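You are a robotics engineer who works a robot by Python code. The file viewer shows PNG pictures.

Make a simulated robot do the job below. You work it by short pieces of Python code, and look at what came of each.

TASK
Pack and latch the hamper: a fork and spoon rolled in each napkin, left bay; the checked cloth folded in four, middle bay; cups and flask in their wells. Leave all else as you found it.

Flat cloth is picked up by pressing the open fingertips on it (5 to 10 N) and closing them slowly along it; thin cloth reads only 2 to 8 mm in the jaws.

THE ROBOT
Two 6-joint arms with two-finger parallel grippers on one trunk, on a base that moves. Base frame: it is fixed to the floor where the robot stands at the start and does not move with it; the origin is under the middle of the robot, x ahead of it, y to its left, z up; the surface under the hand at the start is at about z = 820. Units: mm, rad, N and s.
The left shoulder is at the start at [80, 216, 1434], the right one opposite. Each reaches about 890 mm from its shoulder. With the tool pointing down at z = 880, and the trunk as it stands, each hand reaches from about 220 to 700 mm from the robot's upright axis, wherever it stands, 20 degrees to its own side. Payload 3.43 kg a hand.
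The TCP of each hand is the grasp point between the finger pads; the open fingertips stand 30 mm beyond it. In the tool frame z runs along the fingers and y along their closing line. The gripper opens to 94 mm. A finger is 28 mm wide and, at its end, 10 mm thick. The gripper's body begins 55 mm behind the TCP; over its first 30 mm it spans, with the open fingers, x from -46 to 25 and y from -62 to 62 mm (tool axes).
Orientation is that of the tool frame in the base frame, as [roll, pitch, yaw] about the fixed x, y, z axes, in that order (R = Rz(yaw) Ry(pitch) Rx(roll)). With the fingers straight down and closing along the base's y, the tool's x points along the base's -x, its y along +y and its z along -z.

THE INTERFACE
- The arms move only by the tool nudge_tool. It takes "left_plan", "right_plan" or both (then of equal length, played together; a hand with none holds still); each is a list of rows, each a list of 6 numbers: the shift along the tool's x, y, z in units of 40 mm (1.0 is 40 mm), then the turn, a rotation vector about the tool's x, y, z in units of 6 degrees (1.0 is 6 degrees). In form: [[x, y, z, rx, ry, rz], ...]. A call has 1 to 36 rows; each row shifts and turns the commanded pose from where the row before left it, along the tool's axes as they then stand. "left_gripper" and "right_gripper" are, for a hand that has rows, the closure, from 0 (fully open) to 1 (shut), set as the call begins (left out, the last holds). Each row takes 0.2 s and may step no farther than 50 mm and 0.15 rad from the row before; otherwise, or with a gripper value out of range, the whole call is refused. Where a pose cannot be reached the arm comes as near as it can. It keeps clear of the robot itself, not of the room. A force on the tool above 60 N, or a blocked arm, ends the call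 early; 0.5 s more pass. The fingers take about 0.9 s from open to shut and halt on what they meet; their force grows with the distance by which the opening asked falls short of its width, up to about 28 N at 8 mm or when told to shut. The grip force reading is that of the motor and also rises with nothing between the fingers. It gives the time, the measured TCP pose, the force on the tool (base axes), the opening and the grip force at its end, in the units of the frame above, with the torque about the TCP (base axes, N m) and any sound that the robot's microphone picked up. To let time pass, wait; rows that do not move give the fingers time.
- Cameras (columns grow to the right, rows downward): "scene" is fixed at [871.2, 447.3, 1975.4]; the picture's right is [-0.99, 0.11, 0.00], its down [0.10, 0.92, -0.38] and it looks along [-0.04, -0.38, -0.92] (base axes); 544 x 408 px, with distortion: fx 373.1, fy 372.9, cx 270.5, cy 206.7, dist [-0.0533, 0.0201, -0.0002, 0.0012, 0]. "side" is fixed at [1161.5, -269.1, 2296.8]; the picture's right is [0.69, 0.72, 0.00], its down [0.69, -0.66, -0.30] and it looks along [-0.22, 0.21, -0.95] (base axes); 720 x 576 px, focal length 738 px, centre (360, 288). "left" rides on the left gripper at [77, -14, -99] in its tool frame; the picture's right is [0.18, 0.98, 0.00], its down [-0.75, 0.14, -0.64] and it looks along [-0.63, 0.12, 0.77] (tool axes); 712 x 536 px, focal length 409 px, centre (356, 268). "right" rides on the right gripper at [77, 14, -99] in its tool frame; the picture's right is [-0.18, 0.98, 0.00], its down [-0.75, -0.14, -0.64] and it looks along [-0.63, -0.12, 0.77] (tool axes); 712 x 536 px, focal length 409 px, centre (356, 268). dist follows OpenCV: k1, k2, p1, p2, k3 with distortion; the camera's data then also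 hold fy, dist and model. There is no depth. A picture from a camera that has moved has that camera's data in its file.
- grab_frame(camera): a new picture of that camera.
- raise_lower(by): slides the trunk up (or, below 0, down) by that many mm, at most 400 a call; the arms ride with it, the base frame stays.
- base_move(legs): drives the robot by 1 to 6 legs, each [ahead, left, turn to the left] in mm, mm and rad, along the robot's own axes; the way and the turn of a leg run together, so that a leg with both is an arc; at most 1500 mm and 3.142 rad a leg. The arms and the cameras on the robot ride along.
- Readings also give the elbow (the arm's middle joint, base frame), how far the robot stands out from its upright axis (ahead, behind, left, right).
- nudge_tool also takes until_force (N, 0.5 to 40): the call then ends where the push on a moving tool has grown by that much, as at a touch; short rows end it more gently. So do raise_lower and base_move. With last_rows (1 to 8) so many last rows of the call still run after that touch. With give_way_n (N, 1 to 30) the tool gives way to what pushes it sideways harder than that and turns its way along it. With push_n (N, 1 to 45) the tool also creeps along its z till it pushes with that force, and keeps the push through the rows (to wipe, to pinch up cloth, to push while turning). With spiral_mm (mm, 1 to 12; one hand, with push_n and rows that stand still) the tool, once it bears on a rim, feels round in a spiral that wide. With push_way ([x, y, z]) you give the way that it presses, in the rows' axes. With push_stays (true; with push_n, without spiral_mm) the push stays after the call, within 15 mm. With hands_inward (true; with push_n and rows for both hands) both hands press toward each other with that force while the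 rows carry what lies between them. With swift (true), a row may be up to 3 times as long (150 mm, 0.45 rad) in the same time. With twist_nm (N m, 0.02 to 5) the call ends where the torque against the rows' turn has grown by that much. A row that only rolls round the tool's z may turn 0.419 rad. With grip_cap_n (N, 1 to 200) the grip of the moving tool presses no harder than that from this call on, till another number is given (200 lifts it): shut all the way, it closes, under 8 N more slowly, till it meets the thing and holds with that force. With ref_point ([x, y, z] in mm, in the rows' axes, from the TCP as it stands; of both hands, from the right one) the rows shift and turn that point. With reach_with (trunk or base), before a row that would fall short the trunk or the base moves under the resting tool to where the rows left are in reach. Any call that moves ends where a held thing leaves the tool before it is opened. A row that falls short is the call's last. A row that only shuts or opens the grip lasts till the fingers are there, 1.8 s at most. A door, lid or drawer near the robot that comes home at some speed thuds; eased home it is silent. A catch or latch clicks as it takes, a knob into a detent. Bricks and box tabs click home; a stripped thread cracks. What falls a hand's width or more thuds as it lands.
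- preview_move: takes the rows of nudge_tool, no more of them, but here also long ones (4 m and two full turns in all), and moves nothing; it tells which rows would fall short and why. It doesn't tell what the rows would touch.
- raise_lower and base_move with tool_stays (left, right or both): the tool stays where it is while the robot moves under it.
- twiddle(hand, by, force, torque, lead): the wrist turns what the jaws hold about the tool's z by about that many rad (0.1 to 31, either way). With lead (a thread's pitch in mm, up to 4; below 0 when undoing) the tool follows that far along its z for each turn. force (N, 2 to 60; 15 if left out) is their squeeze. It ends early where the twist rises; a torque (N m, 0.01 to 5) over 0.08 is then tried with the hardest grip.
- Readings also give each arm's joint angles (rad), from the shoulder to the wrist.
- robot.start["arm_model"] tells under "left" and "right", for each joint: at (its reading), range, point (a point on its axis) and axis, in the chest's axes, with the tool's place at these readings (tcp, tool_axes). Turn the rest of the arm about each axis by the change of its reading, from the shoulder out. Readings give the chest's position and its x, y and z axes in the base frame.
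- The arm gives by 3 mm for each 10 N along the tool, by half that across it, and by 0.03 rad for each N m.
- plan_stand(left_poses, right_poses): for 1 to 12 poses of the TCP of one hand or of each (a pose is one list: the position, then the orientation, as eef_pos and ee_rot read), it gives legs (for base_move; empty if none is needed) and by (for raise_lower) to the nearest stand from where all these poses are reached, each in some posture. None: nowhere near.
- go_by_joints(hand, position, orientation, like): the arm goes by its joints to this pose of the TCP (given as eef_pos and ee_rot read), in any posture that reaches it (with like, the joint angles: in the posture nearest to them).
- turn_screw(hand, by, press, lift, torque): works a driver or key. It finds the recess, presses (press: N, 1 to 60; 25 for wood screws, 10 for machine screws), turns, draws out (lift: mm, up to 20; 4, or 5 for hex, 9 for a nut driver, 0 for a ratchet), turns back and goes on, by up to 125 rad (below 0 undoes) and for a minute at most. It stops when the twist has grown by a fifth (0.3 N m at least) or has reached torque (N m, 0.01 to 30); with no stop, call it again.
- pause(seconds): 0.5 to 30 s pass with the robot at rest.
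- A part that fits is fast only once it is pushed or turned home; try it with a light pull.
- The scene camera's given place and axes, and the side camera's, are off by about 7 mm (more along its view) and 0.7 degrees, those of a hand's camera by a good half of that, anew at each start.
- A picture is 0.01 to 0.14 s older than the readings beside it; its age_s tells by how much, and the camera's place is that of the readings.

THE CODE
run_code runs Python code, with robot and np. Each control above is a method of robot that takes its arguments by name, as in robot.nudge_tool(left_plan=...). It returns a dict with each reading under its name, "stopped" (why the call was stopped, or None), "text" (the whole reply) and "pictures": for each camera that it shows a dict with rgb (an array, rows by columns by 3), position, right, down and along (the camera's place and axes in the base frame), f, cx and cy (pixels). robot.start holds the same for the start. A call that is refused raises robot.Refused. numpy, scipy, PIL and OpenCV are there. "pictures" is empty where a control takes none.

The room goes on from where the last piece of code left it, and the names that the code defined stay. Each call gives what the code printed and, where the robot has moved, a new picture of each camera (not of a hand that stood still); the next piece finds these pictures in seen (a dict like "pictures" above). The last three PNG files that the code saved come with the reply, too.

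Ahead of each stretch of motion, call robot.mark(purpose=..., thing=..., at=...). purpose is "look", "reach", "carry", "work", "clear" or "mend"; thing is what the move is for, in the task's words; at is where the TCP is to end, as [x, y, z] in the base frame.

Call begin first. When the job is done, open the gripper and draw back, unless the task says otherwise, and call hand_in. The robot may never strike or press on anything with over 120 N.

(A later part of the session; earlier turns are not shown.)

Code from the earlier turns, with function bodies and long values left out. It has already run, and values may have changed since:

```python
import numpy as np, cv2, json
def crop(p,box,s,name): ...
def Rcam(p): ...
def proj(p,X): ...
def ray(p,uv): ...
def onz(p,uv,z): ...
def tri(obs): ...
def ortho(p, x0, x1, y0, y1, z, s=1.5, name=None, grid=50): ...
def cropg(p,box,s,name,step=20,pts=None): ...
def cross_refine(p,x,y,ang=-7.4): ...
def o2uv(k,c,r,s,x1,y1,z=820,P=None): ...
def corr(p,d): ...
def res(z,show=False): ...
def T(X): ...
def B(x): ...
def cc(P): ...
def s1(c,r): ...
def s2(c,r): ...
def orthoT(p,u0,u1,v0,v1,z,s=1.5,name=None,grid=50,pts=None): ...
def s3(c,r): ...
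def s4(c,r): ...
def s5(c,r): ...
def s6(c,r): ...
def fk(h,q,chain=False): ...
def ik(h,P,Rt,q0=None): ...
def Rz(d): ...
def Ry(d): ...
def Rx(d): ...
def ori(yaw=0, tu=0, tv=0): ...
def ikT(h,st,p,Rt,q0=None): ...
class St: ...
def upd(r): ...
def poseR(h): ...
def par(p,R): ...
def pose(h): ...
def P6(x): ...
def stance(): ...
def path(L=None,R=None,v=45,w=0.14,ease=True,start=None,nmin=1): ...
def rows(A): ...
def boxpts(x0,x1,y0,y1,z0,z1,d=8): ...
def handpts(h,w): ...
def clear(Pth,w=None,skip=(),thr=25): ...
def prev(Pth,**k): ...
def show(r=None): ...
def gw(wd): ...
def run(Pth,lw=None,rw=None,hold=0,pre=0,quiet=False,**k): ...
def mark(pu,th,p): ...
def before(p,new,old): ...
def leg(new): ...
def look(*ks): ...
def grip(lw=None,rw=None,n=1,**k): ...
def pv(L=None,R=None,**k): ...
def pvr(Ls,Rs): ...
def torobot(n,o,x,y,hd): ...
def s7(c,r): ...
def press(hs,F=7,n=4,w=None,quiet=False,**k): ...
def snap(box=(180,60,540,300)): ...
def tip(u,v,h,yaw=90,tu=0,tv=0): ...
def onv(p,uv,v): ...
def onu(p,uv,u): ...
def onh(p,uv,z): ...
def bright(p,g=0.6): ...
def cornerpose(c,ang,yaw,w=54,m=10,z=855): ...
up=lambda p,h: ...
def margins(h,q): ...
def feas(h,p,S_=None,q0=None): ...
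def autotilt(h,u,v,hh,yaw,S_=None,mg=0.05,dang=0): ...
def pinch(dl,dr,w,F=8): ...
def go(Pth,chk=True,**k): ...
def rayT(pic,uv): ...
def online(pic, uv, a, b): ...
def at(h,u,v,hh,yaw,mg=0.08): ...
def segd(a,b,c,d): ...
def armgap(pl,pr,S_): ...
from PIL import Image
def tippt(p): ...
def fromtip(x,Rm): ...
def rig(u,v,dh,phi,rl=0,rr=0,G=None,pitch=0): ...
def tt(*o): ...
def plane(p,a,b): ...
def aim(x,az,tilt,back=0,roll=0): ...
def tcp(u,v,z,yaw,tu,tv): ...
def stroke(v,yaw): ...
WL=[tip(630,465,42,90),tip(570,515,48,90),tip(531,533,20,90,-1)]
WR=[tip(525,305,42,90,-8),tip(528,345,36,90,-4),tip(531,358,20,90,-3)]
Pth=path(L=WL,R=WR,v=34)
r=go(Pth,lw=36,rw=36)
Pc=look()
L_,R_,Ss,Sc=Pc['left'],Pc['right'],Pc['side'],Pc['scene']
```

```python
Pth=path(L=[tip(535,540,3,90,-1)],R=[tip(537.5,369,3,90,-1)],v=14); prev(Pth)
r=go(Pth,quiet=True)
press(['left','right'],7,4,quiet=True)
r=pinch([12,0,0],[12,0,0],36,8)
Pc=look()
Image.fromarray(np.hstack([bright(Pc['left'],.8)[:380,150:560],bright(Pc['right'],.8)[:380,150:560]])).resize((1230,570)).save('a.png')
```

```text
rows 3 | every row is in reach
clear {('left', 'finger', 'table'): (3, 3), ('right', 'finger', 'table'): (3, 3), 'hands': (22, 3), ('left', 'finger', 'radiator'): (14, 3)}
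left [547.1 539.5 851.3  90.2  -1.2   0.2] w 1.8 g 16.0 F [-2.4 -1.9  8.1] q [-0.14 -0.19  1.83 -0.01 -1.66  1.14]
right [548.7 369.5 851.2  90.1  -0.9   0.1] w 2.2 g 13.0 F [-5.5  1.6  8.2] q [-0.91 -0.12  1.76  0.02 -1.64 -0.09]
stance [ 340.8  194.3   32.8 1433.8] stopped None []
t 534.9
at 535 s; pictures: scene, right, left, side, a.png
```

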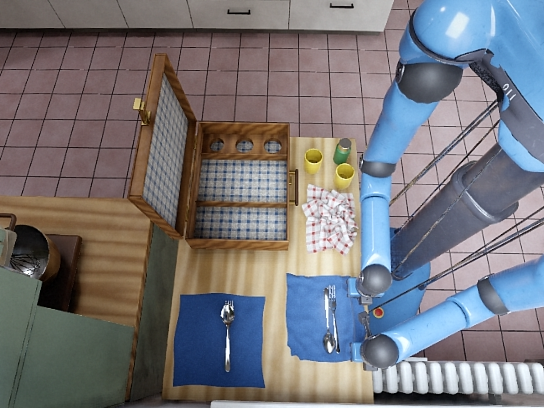

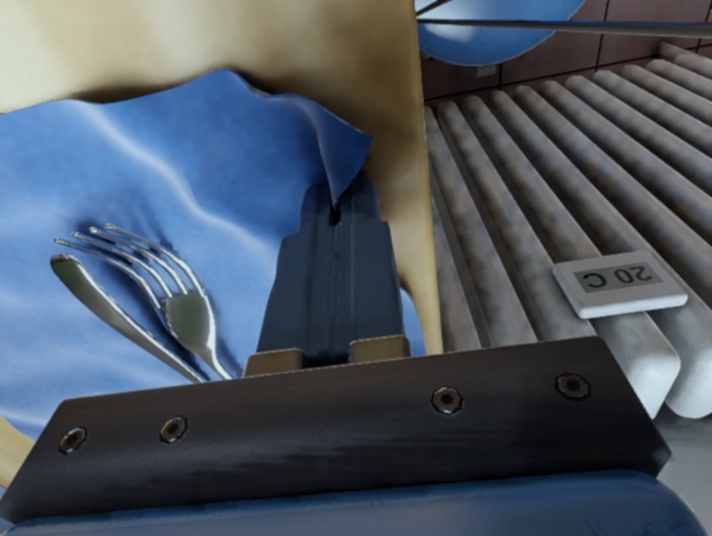

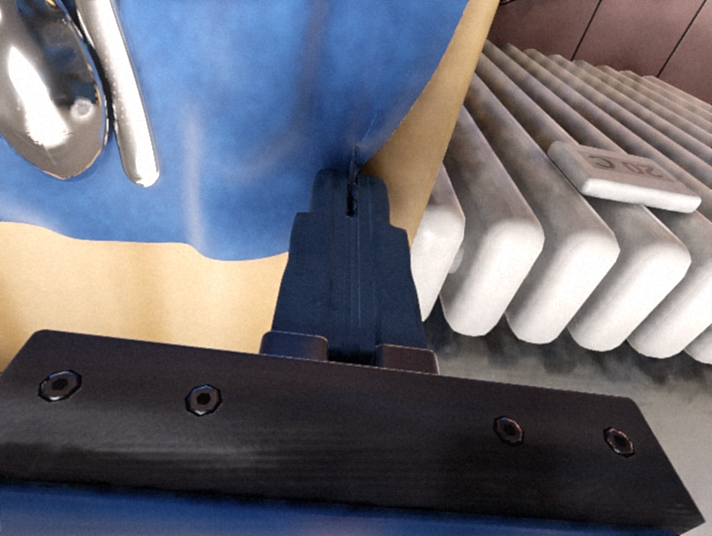

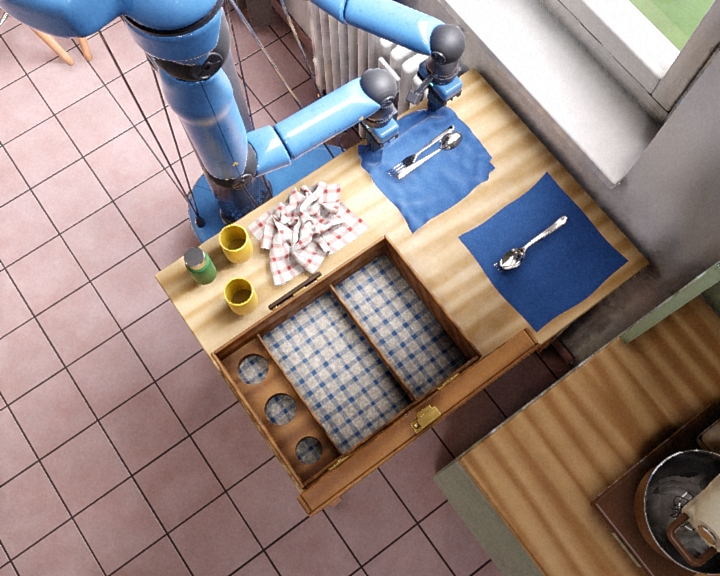

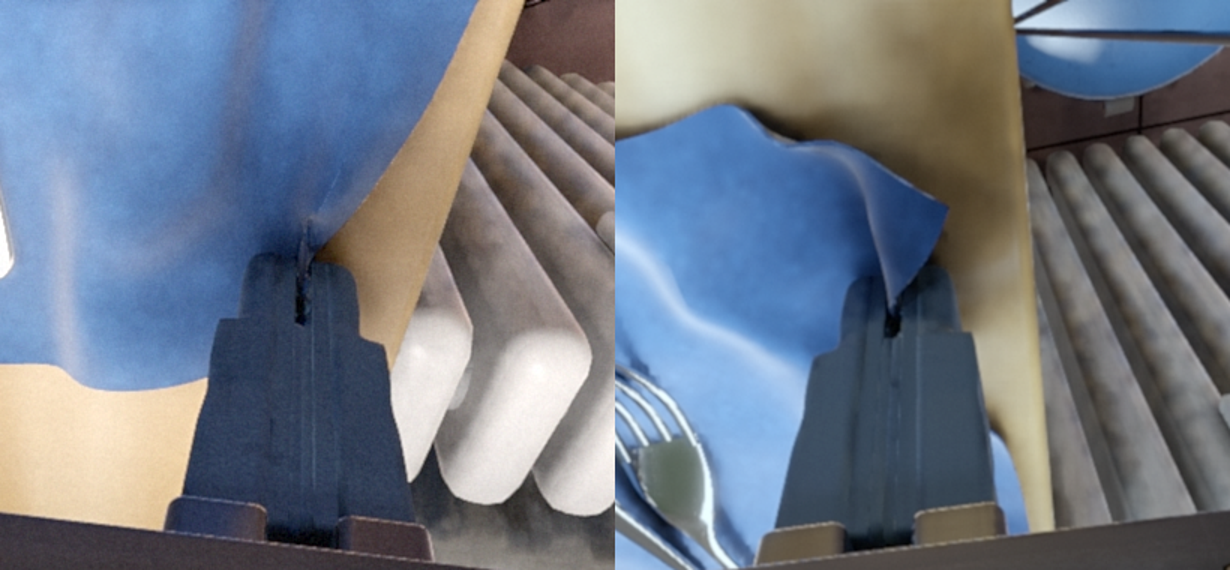

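```python
L_,R_,Ss,Sc=Pc['left'],Pc['right'],Pc['side'],Pc['scene']
orthoT(Ss,500,800,280,600,826,3.2,'c.png',10)
print(np.round(onh(L_,(147,186),823)),np.round(onh(L_,(60,180),824)), np.round(onh(L_,(60,238),822)), np.round(onh(R_,(205,330),825)))
```

```text
[614. 543. 823.] [642. 546. 824.] [649. 572. 822.] [625. 415. 825.]
at 535 s; pictures: c.png
```

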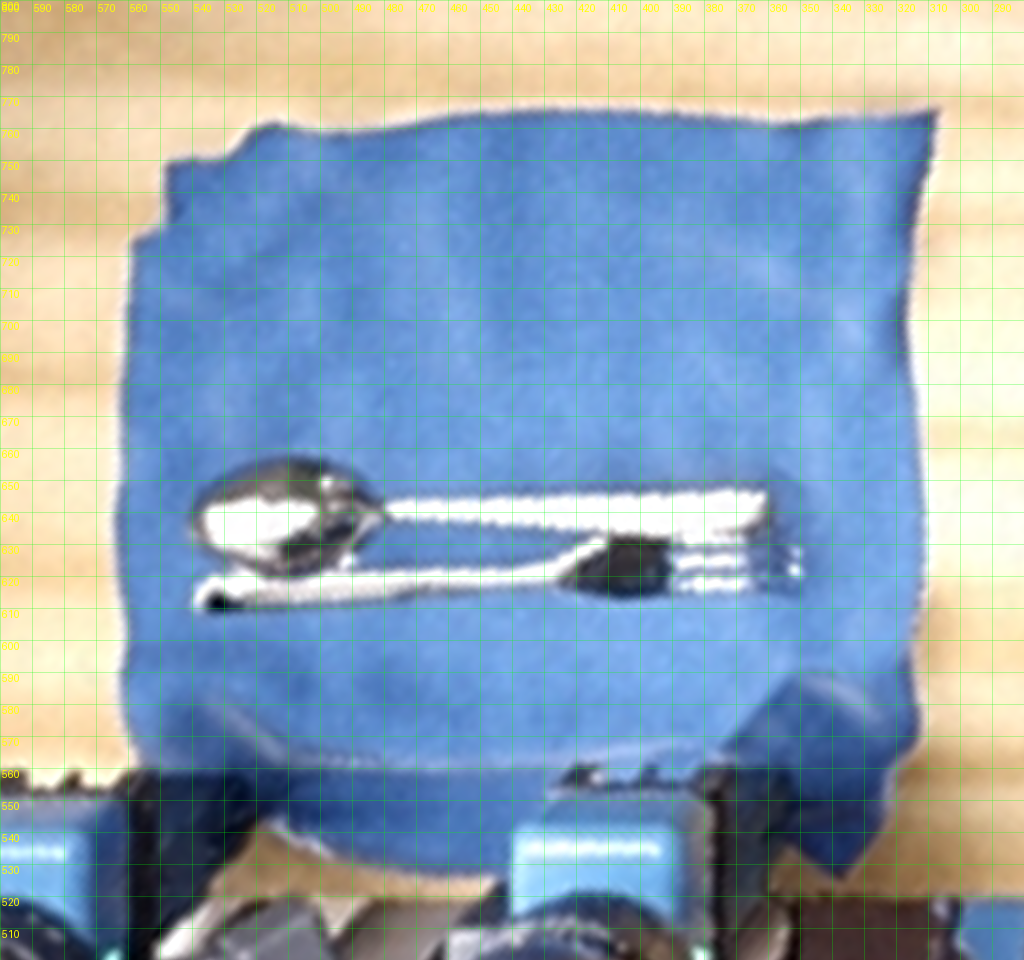

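```python
UL=[(551,10,-2),(568,36,-6),(603,50,-10),(638,39,-13),(662,19,-14)]
UR=[(552,10,-2),(571,40,-6),(607,55,-10),(642,46,-13),(666,28,-14)]
WL=[tip(u,540,h,90,t) for u,h,t in UL]; WR=[tip(u,369,h,90,t) for u,h,t in UR]
Pth=path(L=WL,R=WR,v=14,w=.1); prev(Pth)
mark('work','napkin 1, near edge over the cutlery',WR[-1])
r=go(Pth,lw=0,rw=0,grip_cap_n=200,pre=1,hold=1)
Pc=look()
L_,R_,Ss,Sc=Pc['left'],Pc['right'],Pc['side'],Pc['scene']
cropg(Ss,(350,80,520,240),6,'b.png',20)
```

```text
rows 13 | every row is in reach
clear {('left', 'finger', 'table'): (1, 0), ('left', 'finger', 'radiator'): (11, 0), ('right', 'finger', 'table'): (1, 0), 'hands': (21, 0)}
left [669.6 539.8 865.9  90.1 -13.8  -0.1] w 1.8 g 16.4 F [-1.9 -1.6  1.2] q [-0.3   0.24  1.36 -0.06 -1.84  1.29]
right [674.6 368.5 875.3  90.1 -13.7  -0.1] w 2.2 g 13.6 F [-1.6  2.7  0.7] q [-0.44  0.03  1.66  0.21 -1.82 -0.52]
stance [ 342.4  195.4   32.8 1433.7] stopped None []
at 538 s; pictures: scene, right, left, side, b.png
```

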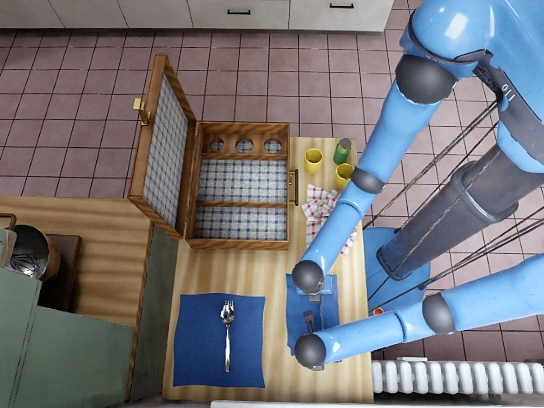

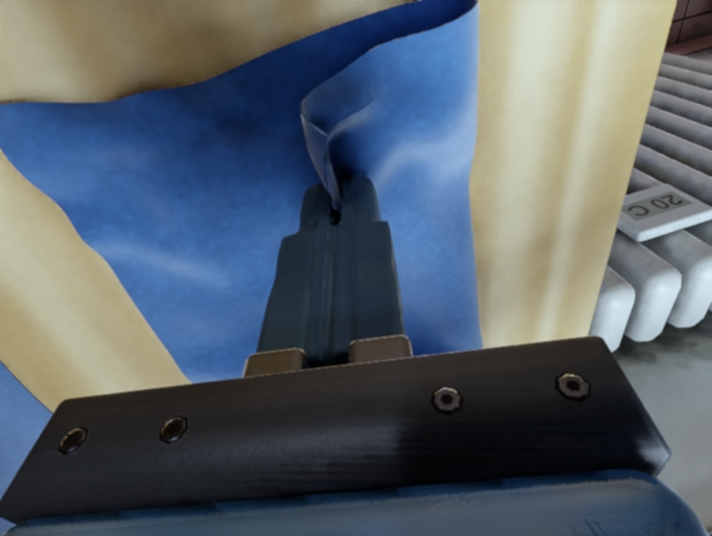

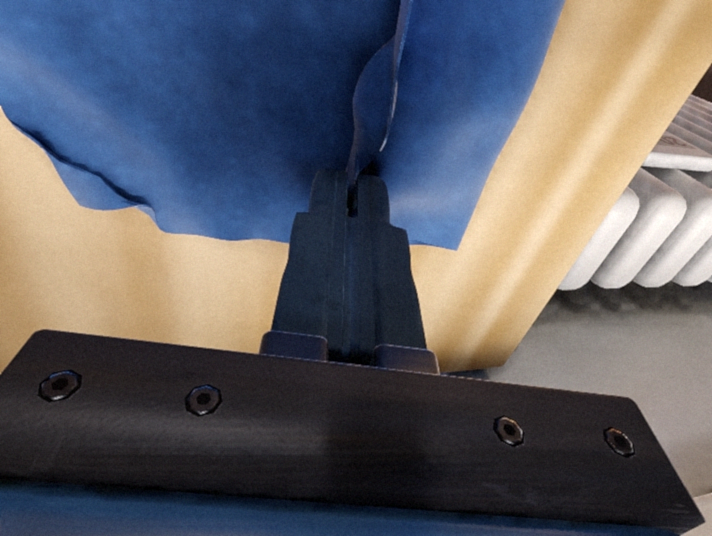

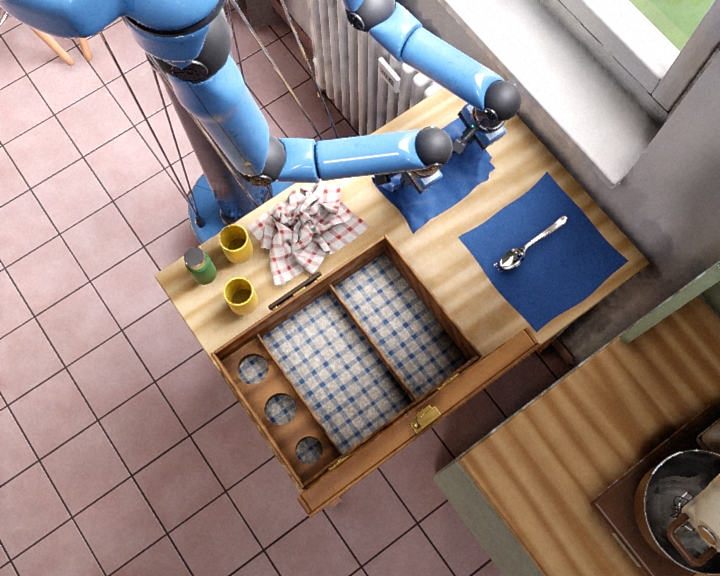

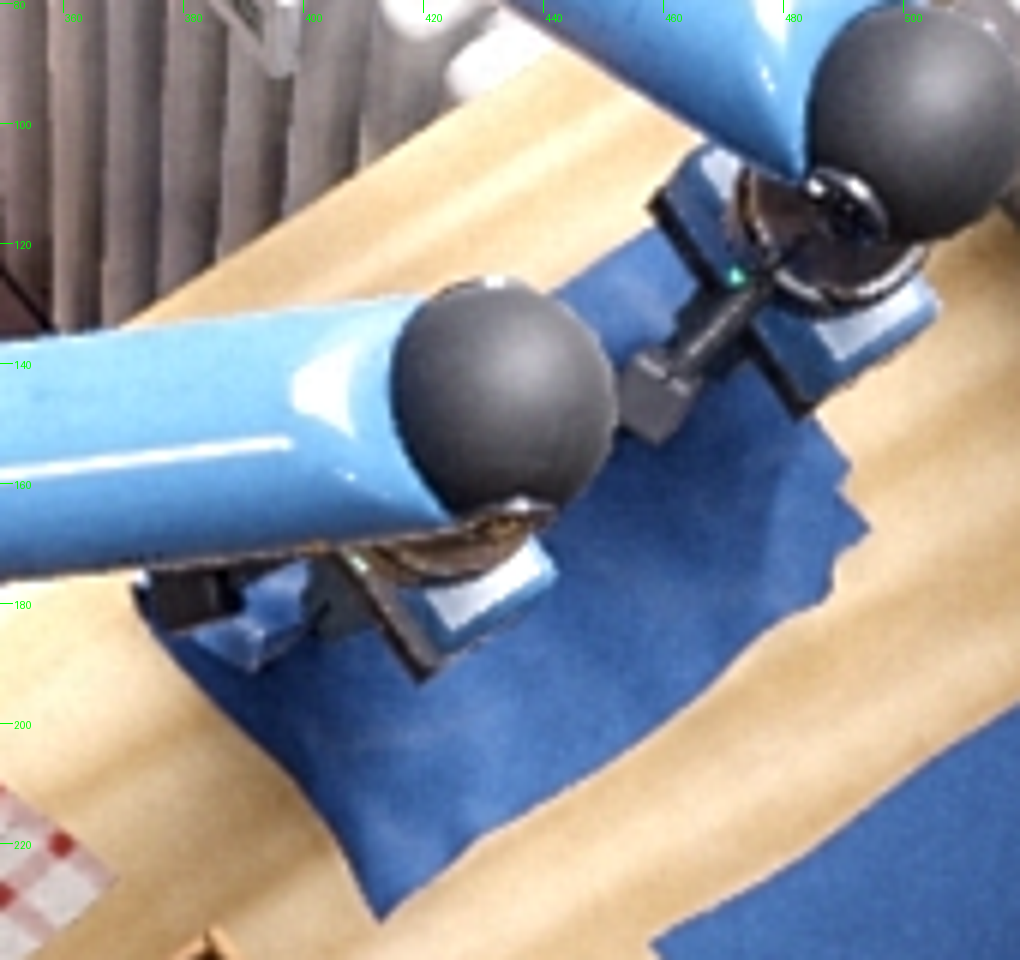

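```python
WL=[tip(672,540,15,90,-14),tip(690,539,8,90,-12),tip(706,536,10,90,-8)]
WR=[tip(676,368,25,90,-14),tip(692,367,13,90,-12),tip(708,364,11,90,-8)]
r=go(path(L=WL,R=WR,v=10,w=.1),lw=12,rw=12,pre=2,quiet=True)
WL=[tip(730,526,24,90,-3),tip(754,513,20,90,0)]; WR=[tip(732,355,24,90,-3),tip(756,345,20,90,0)]
mark('reach','far edge of napkin 1',WR[-1])
r=go(path(L=WL,R=WR,v=24),lw=36,rw=36,hold=1)
Pc=look()
L_,R_,Ss,Sc=Pc['left'],Pc['right'],Pc['side'],Pc['scene']
orthoT(L_,590,800,440,590,823,4.5,'a.png',10)
orthoT(R_,590,800,280,430,823,4.5,'b.png',10)
orthoT(Sc,560,800,280,600,828,3,'c.png',20)
```

```text
left [754.3 513.4 871.4  90.1  -0.3   0.1] w 35.6 g 0.0 F [-0.2 -0.4  0.4] q [-0.38  0.33  1.27 -0.   -1.61  1.38]
right [755.9 344.7 872.   89.7  -0.1   0.3] w 36.4 g 0.1 F [-1.5  2.1  0. ] q [-0.32  0.03  1.67  0.   -1.7  -0.67]
stance [ 342.   195.5   32.9 1433.7] stopped None []
at 542 s; pictures: scene, right, left, side, a.png, b.png, c.png
```

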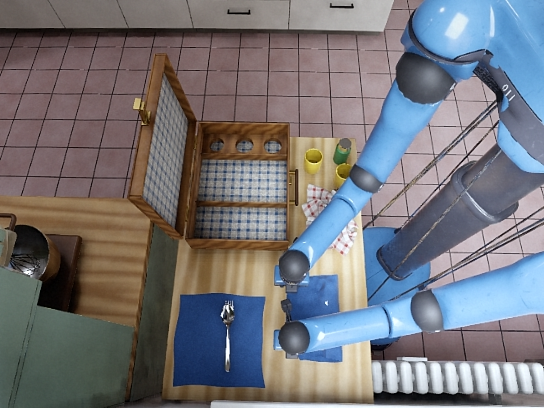

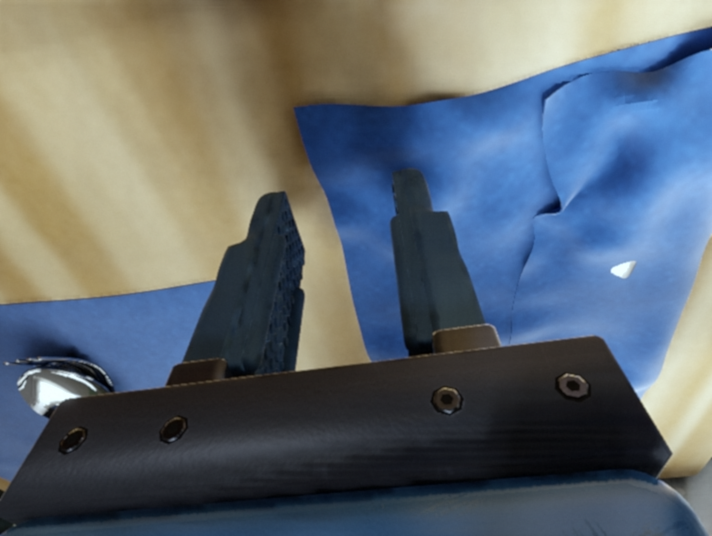

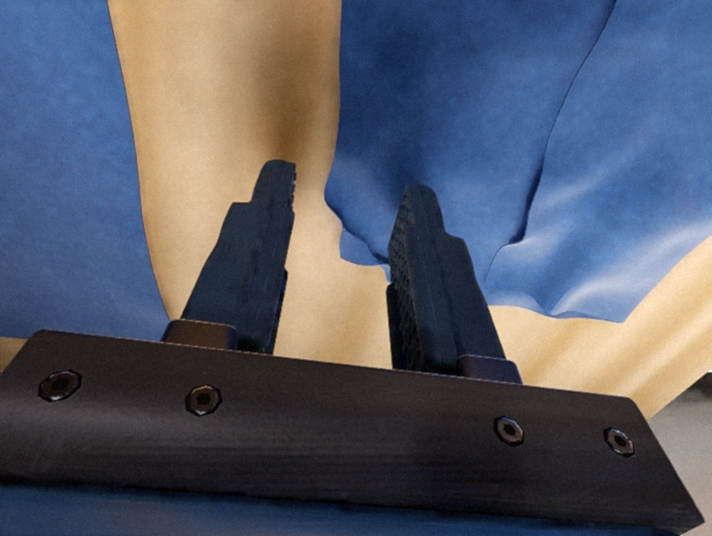

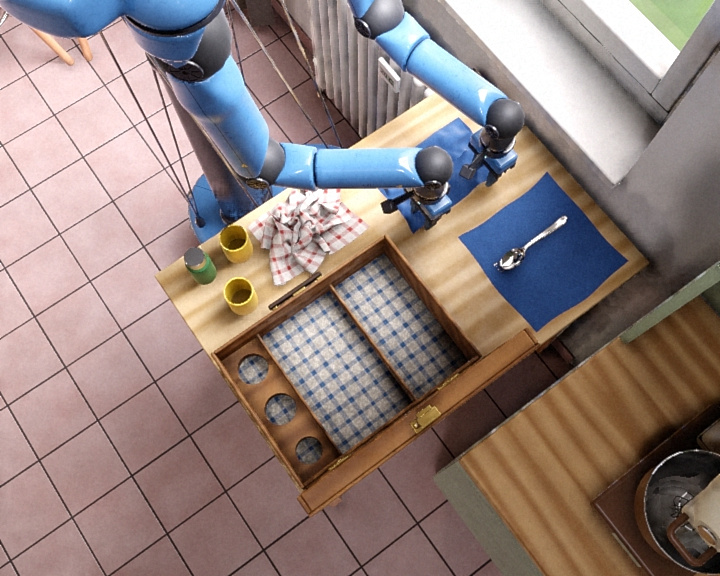

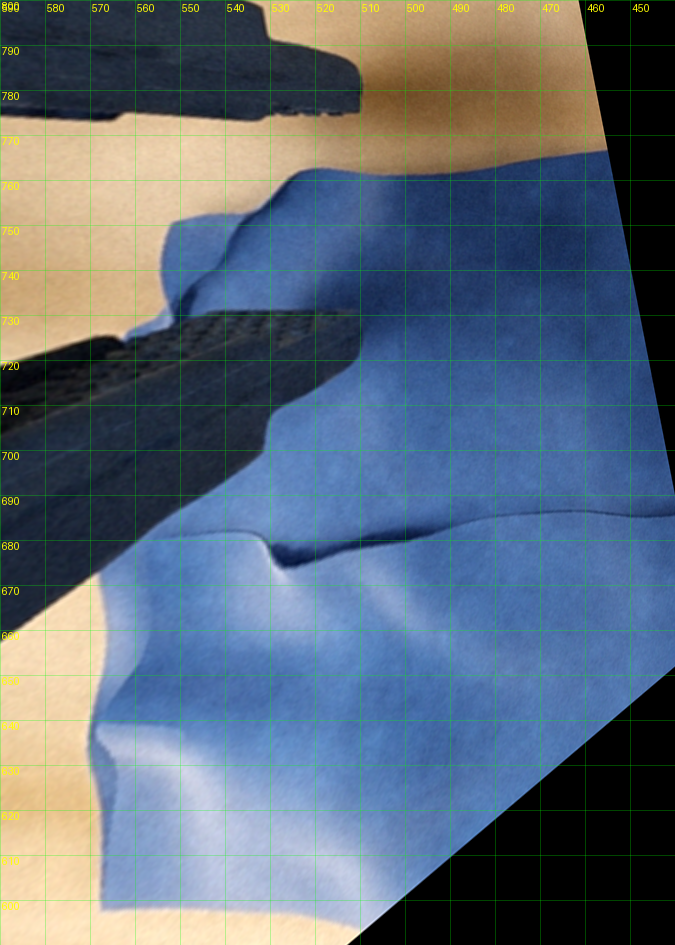

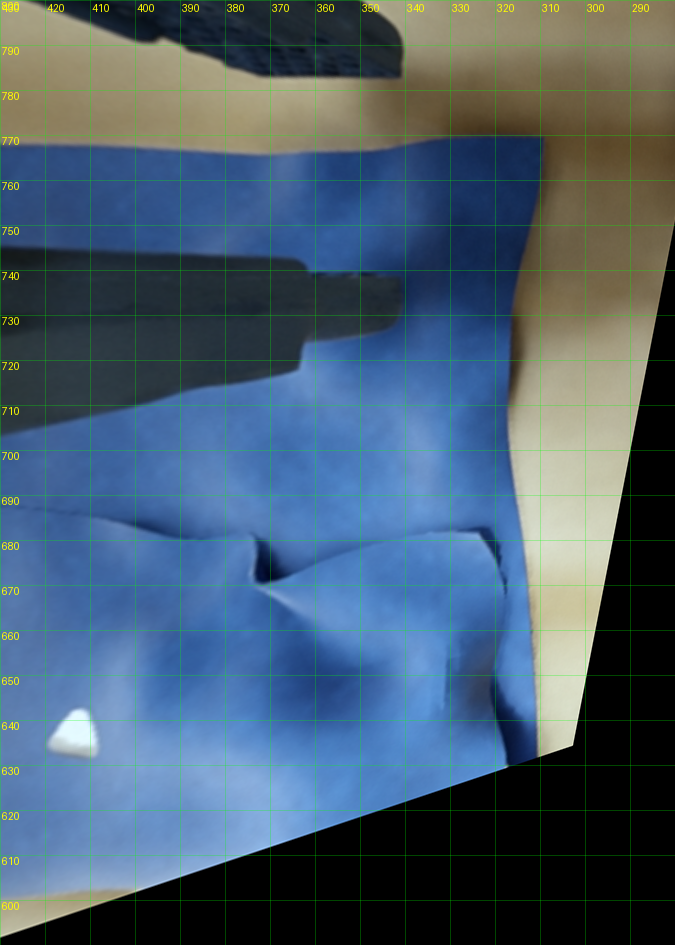

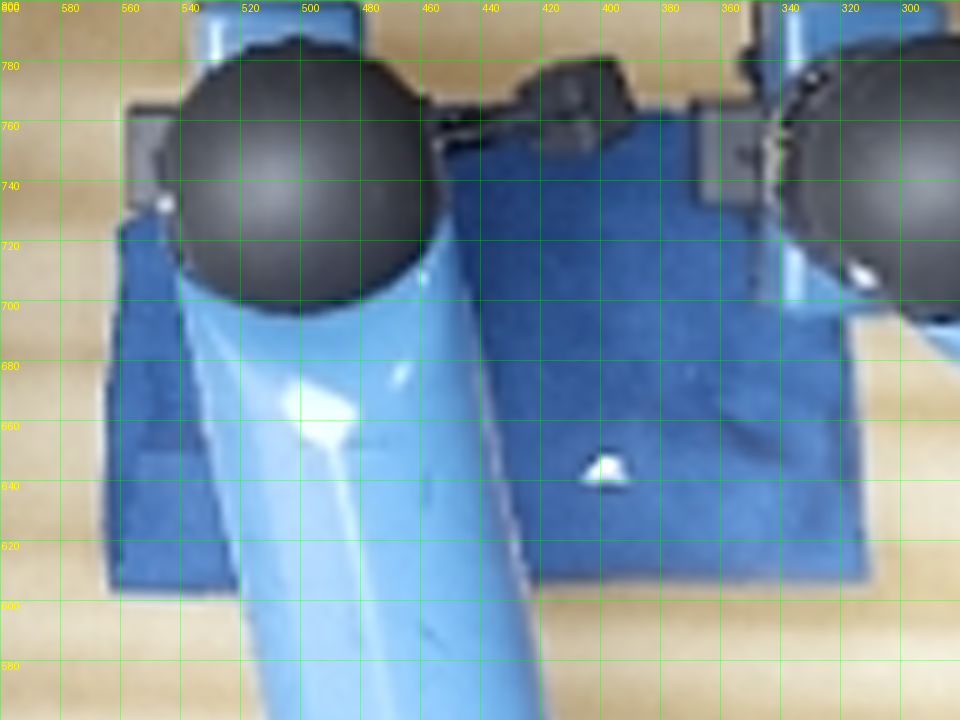

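```python
r=go(path(L=[tip(755,511,3,90,0)],R=[tip(757.5,344,3,90,0)],v=14),quiet=True)
press(['left','right'],7,4,quiet=True)
r=pinch([-14,0,0],[-14,0,0],36,8)
Pc=look()
Image.fromarray(np.hstack([bright(Pc['left'],.8)[:380,150:712],bright(Pc['right'],.8)[:380,150:712]])).save('a.png')
```

```text
left [742.  510.8 851.   90.1   0.3   0.2] w 2.2 g 13.1 F [ 0.8 -1.1  8.1] q [-0.37  0.3   1.26 -0.   -1.55  1.37]
right [743.7 344.3 851.1  90.2   0.1   0.1] w 2.2 g 9.8 F [1.4 3.  9.5] q [-0.35  0.01  1.62  0.   -1.64 -0.65]
stance [ 341.1  194.5   32.9 1433.8] stopped None []
t 549.7
at 550 s; pictures: scene, right, left, side, a.png
```

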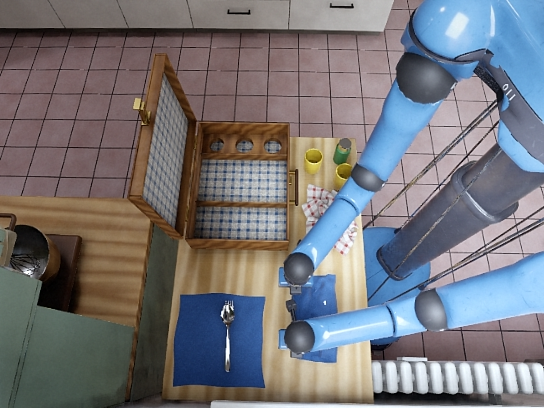

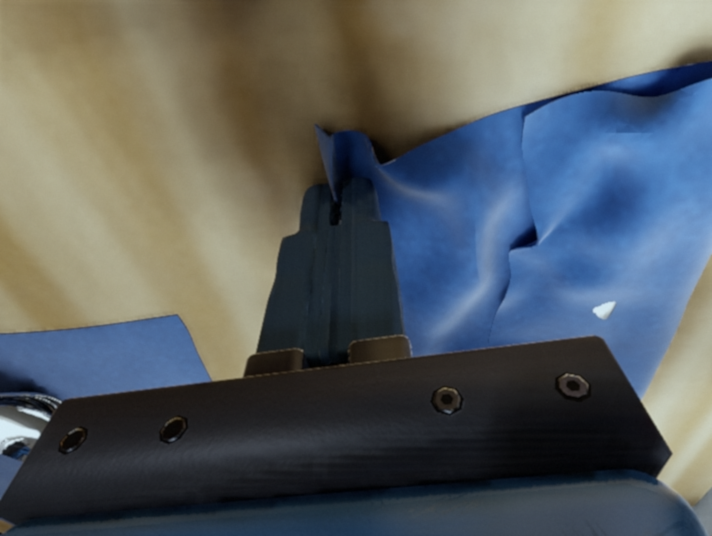

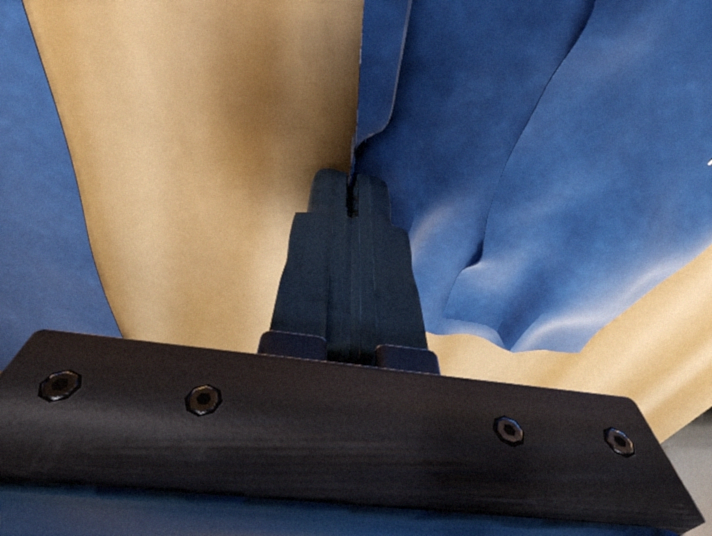

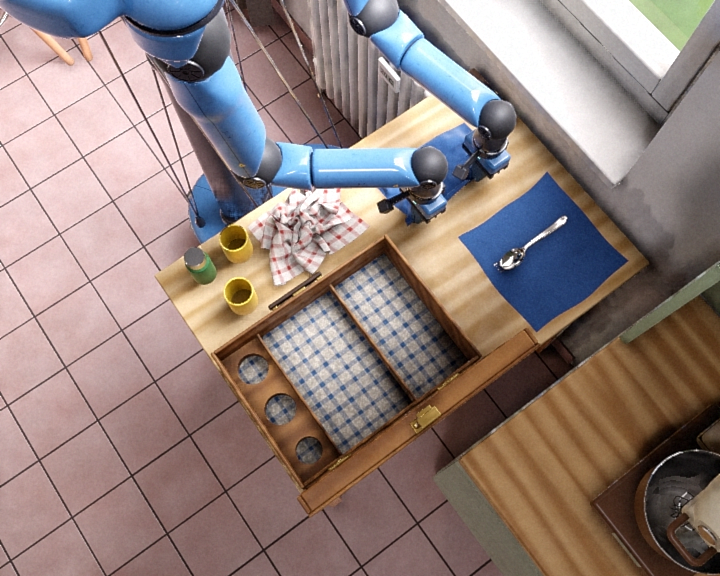

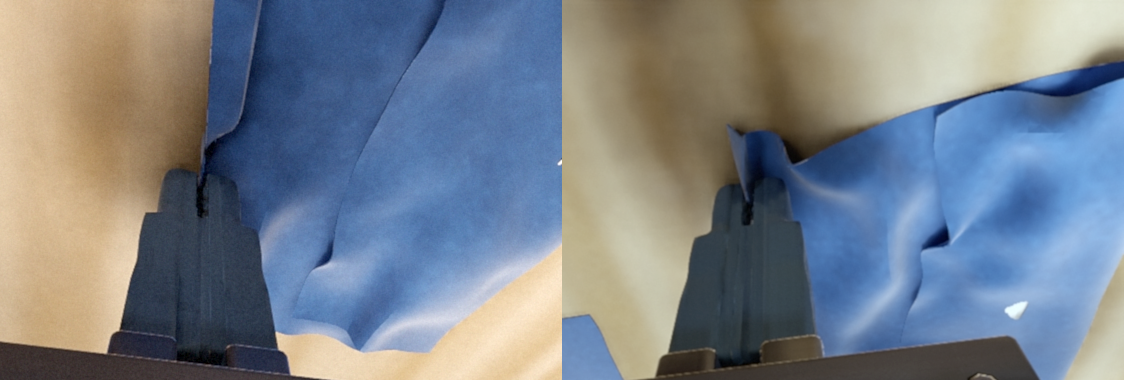

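```python
UL=[(739,10,1),(723,42,5),(686,61,9),(642,53,12),(612,31,14),(600,17,14)]
UR=[(740,10,1),(724,42,5),(687,63,9),(644,58,12),(615,39,14),(604,27,14)]
WL=[tip(u,511,h,90,t) for u,h,t in UL]; WR=[tip(u,344,h,90,t) for u,h,t in UR]
Pth=path(L=WL,R=WR,v=14,w=.1); prev(Pth)
mark('work','napkin 1, far edge over the roll',WR[-1])
r=go(Pth,lw=0,rw=0,grip_cap_n=200,pre=1,hold=1)
Pc=look()
L_,R_,Ss,Sc=Pc['left'],Pc['right'],Pc['side'],Pc['scene']
cropg(Ss,(350,80,520,240),6,'b.png',20)
```

```text
rows 16 | every row is in reach
clear {('left', 'finger', 'table'): (0, 0), ('right', 'finger', 'table'): (1, 0), ('right', 'cam', 'hamL'): (21, 0), ('right', 'cam', 'hamN'): (21, 0), 'hands': (17, 0)}
left [592.  511.3 863.6  90.1  13.6  -0.3] w 2.2 g 13.5 F [ 0.1 -0.6  2. ] q [-0.22 -0.24  1.9   0.09 -1.44  1.22]
right [595.5 343.9 873.1  90.   14.   -0.1] w 2.2 g 9.6 F [0.4 1.5 2.1] q [-0.93 -0.19  1.88 -0.25 -1.67 -0.1 ]
stance [ 342.2  195.4   32.8 1433.7] stopped None []
at 553 s; pictures: scene, right, left, side, b.png
```

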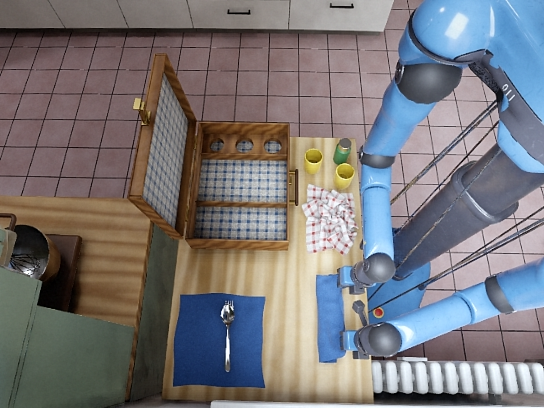

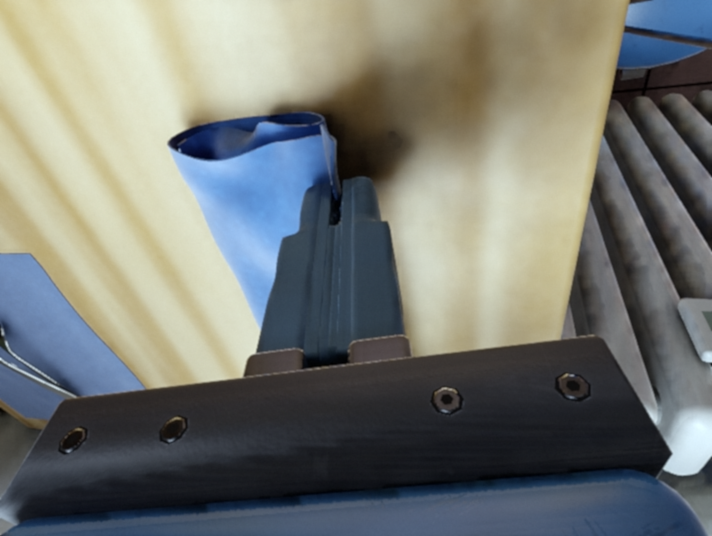

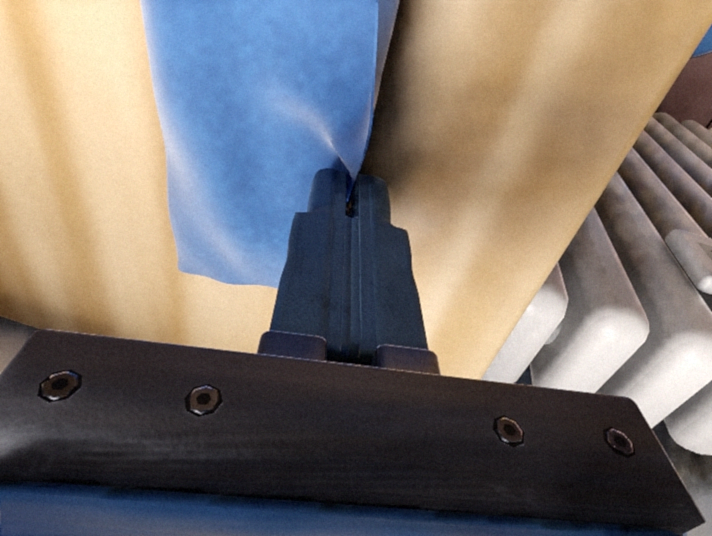

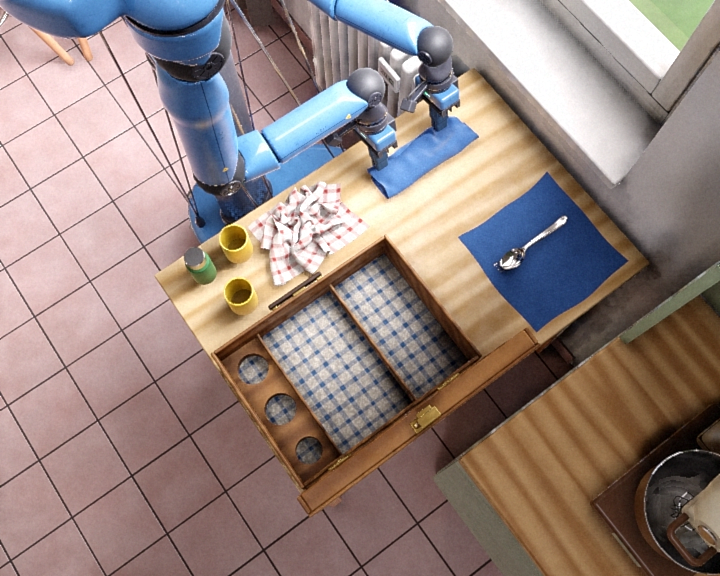

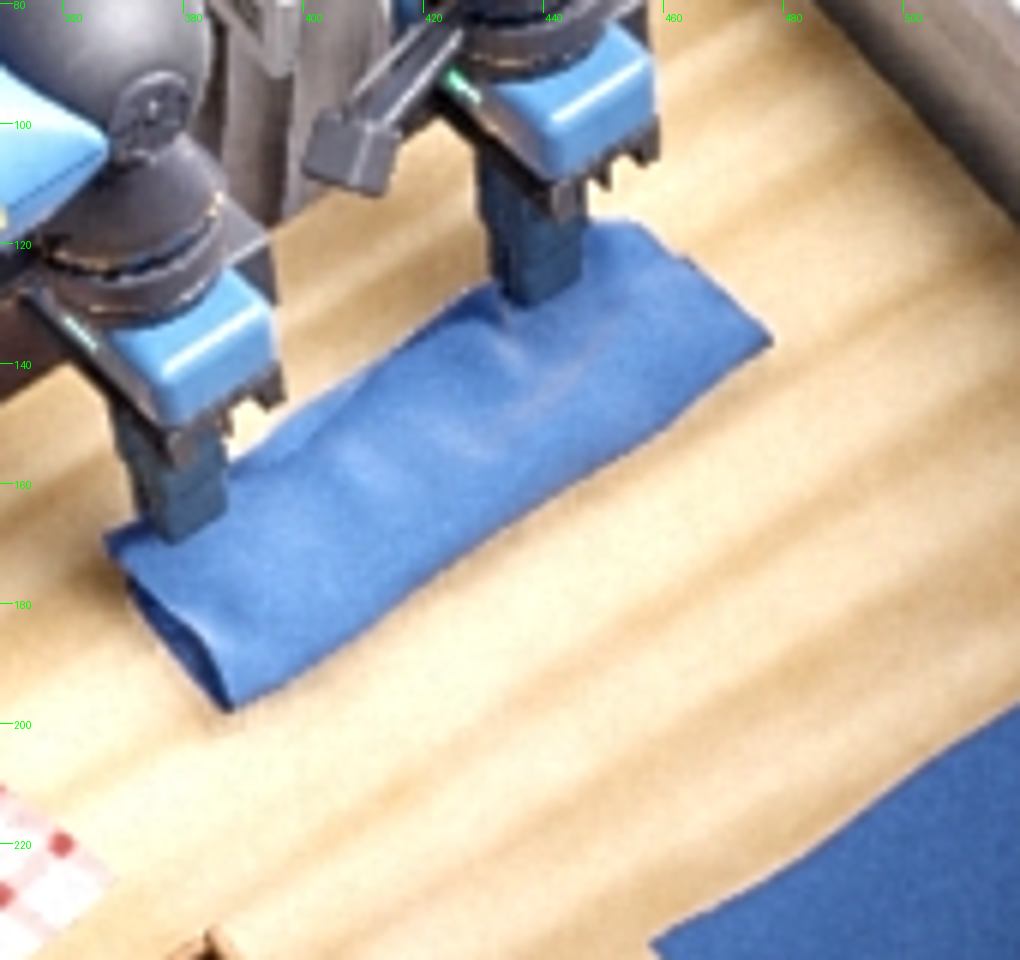

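```python
WL=[tip(590,511,13,90,11),tip(582,511,7,90,8)]; WR=[tip(594,344,21,90,11),tip(586,344,11,90,8)]
r=go(path(L=WL,R=WR,v=8,w=.1),quiet=True)
Pc=look(); cropg(Pc['side'],(350,80,520,240),6,'a.png',20)
WL=[tip(572,511,5,90,6),tip(558,512,6,90,3),tip(552,520,30,90,0),tip(600,560,48,90,0)]
WR=[tip(576,344,7,90,6),tip(562,344,6,90,3),tip(556,338,30,90,0),tip(600,312,48,90,0)]
r=go(path(L=WL,R=WR,v=16,w=.1),lw=12,rw=12,pre=2,hold=1)
Pc=look()
L_,R_,Ss,Sc=Pc['left'],Pc['right'],Pc['side'],Pc['scene']
cropg(Ss,(350,80,520,240),6,'b.png',20)
orthoT(Sc,540,720,280,600,830,3.3,'c.png',20)
```

```text
left [600.4 560.6 898.7  90.1  -0.1  -0.1] w 12.2 g 0.1 F [-1.5 -1.7  0.9] q [-0.14 -0.04  1.84  0.   -1.8   1.14]
right [599.9 312.2 899.1  90.    0.2   0.2] w 12.2 g 0.0 F [-2.8  2.9 -0.4] q [-0.72 -0.25  2.03 -0.   -1.78 -0.28]
stance [ 342.6  195.5   32.9 1433.7] stopped None []
at 562 s; pictures: scene, right, left, side, a.png, b.png, c.png
```

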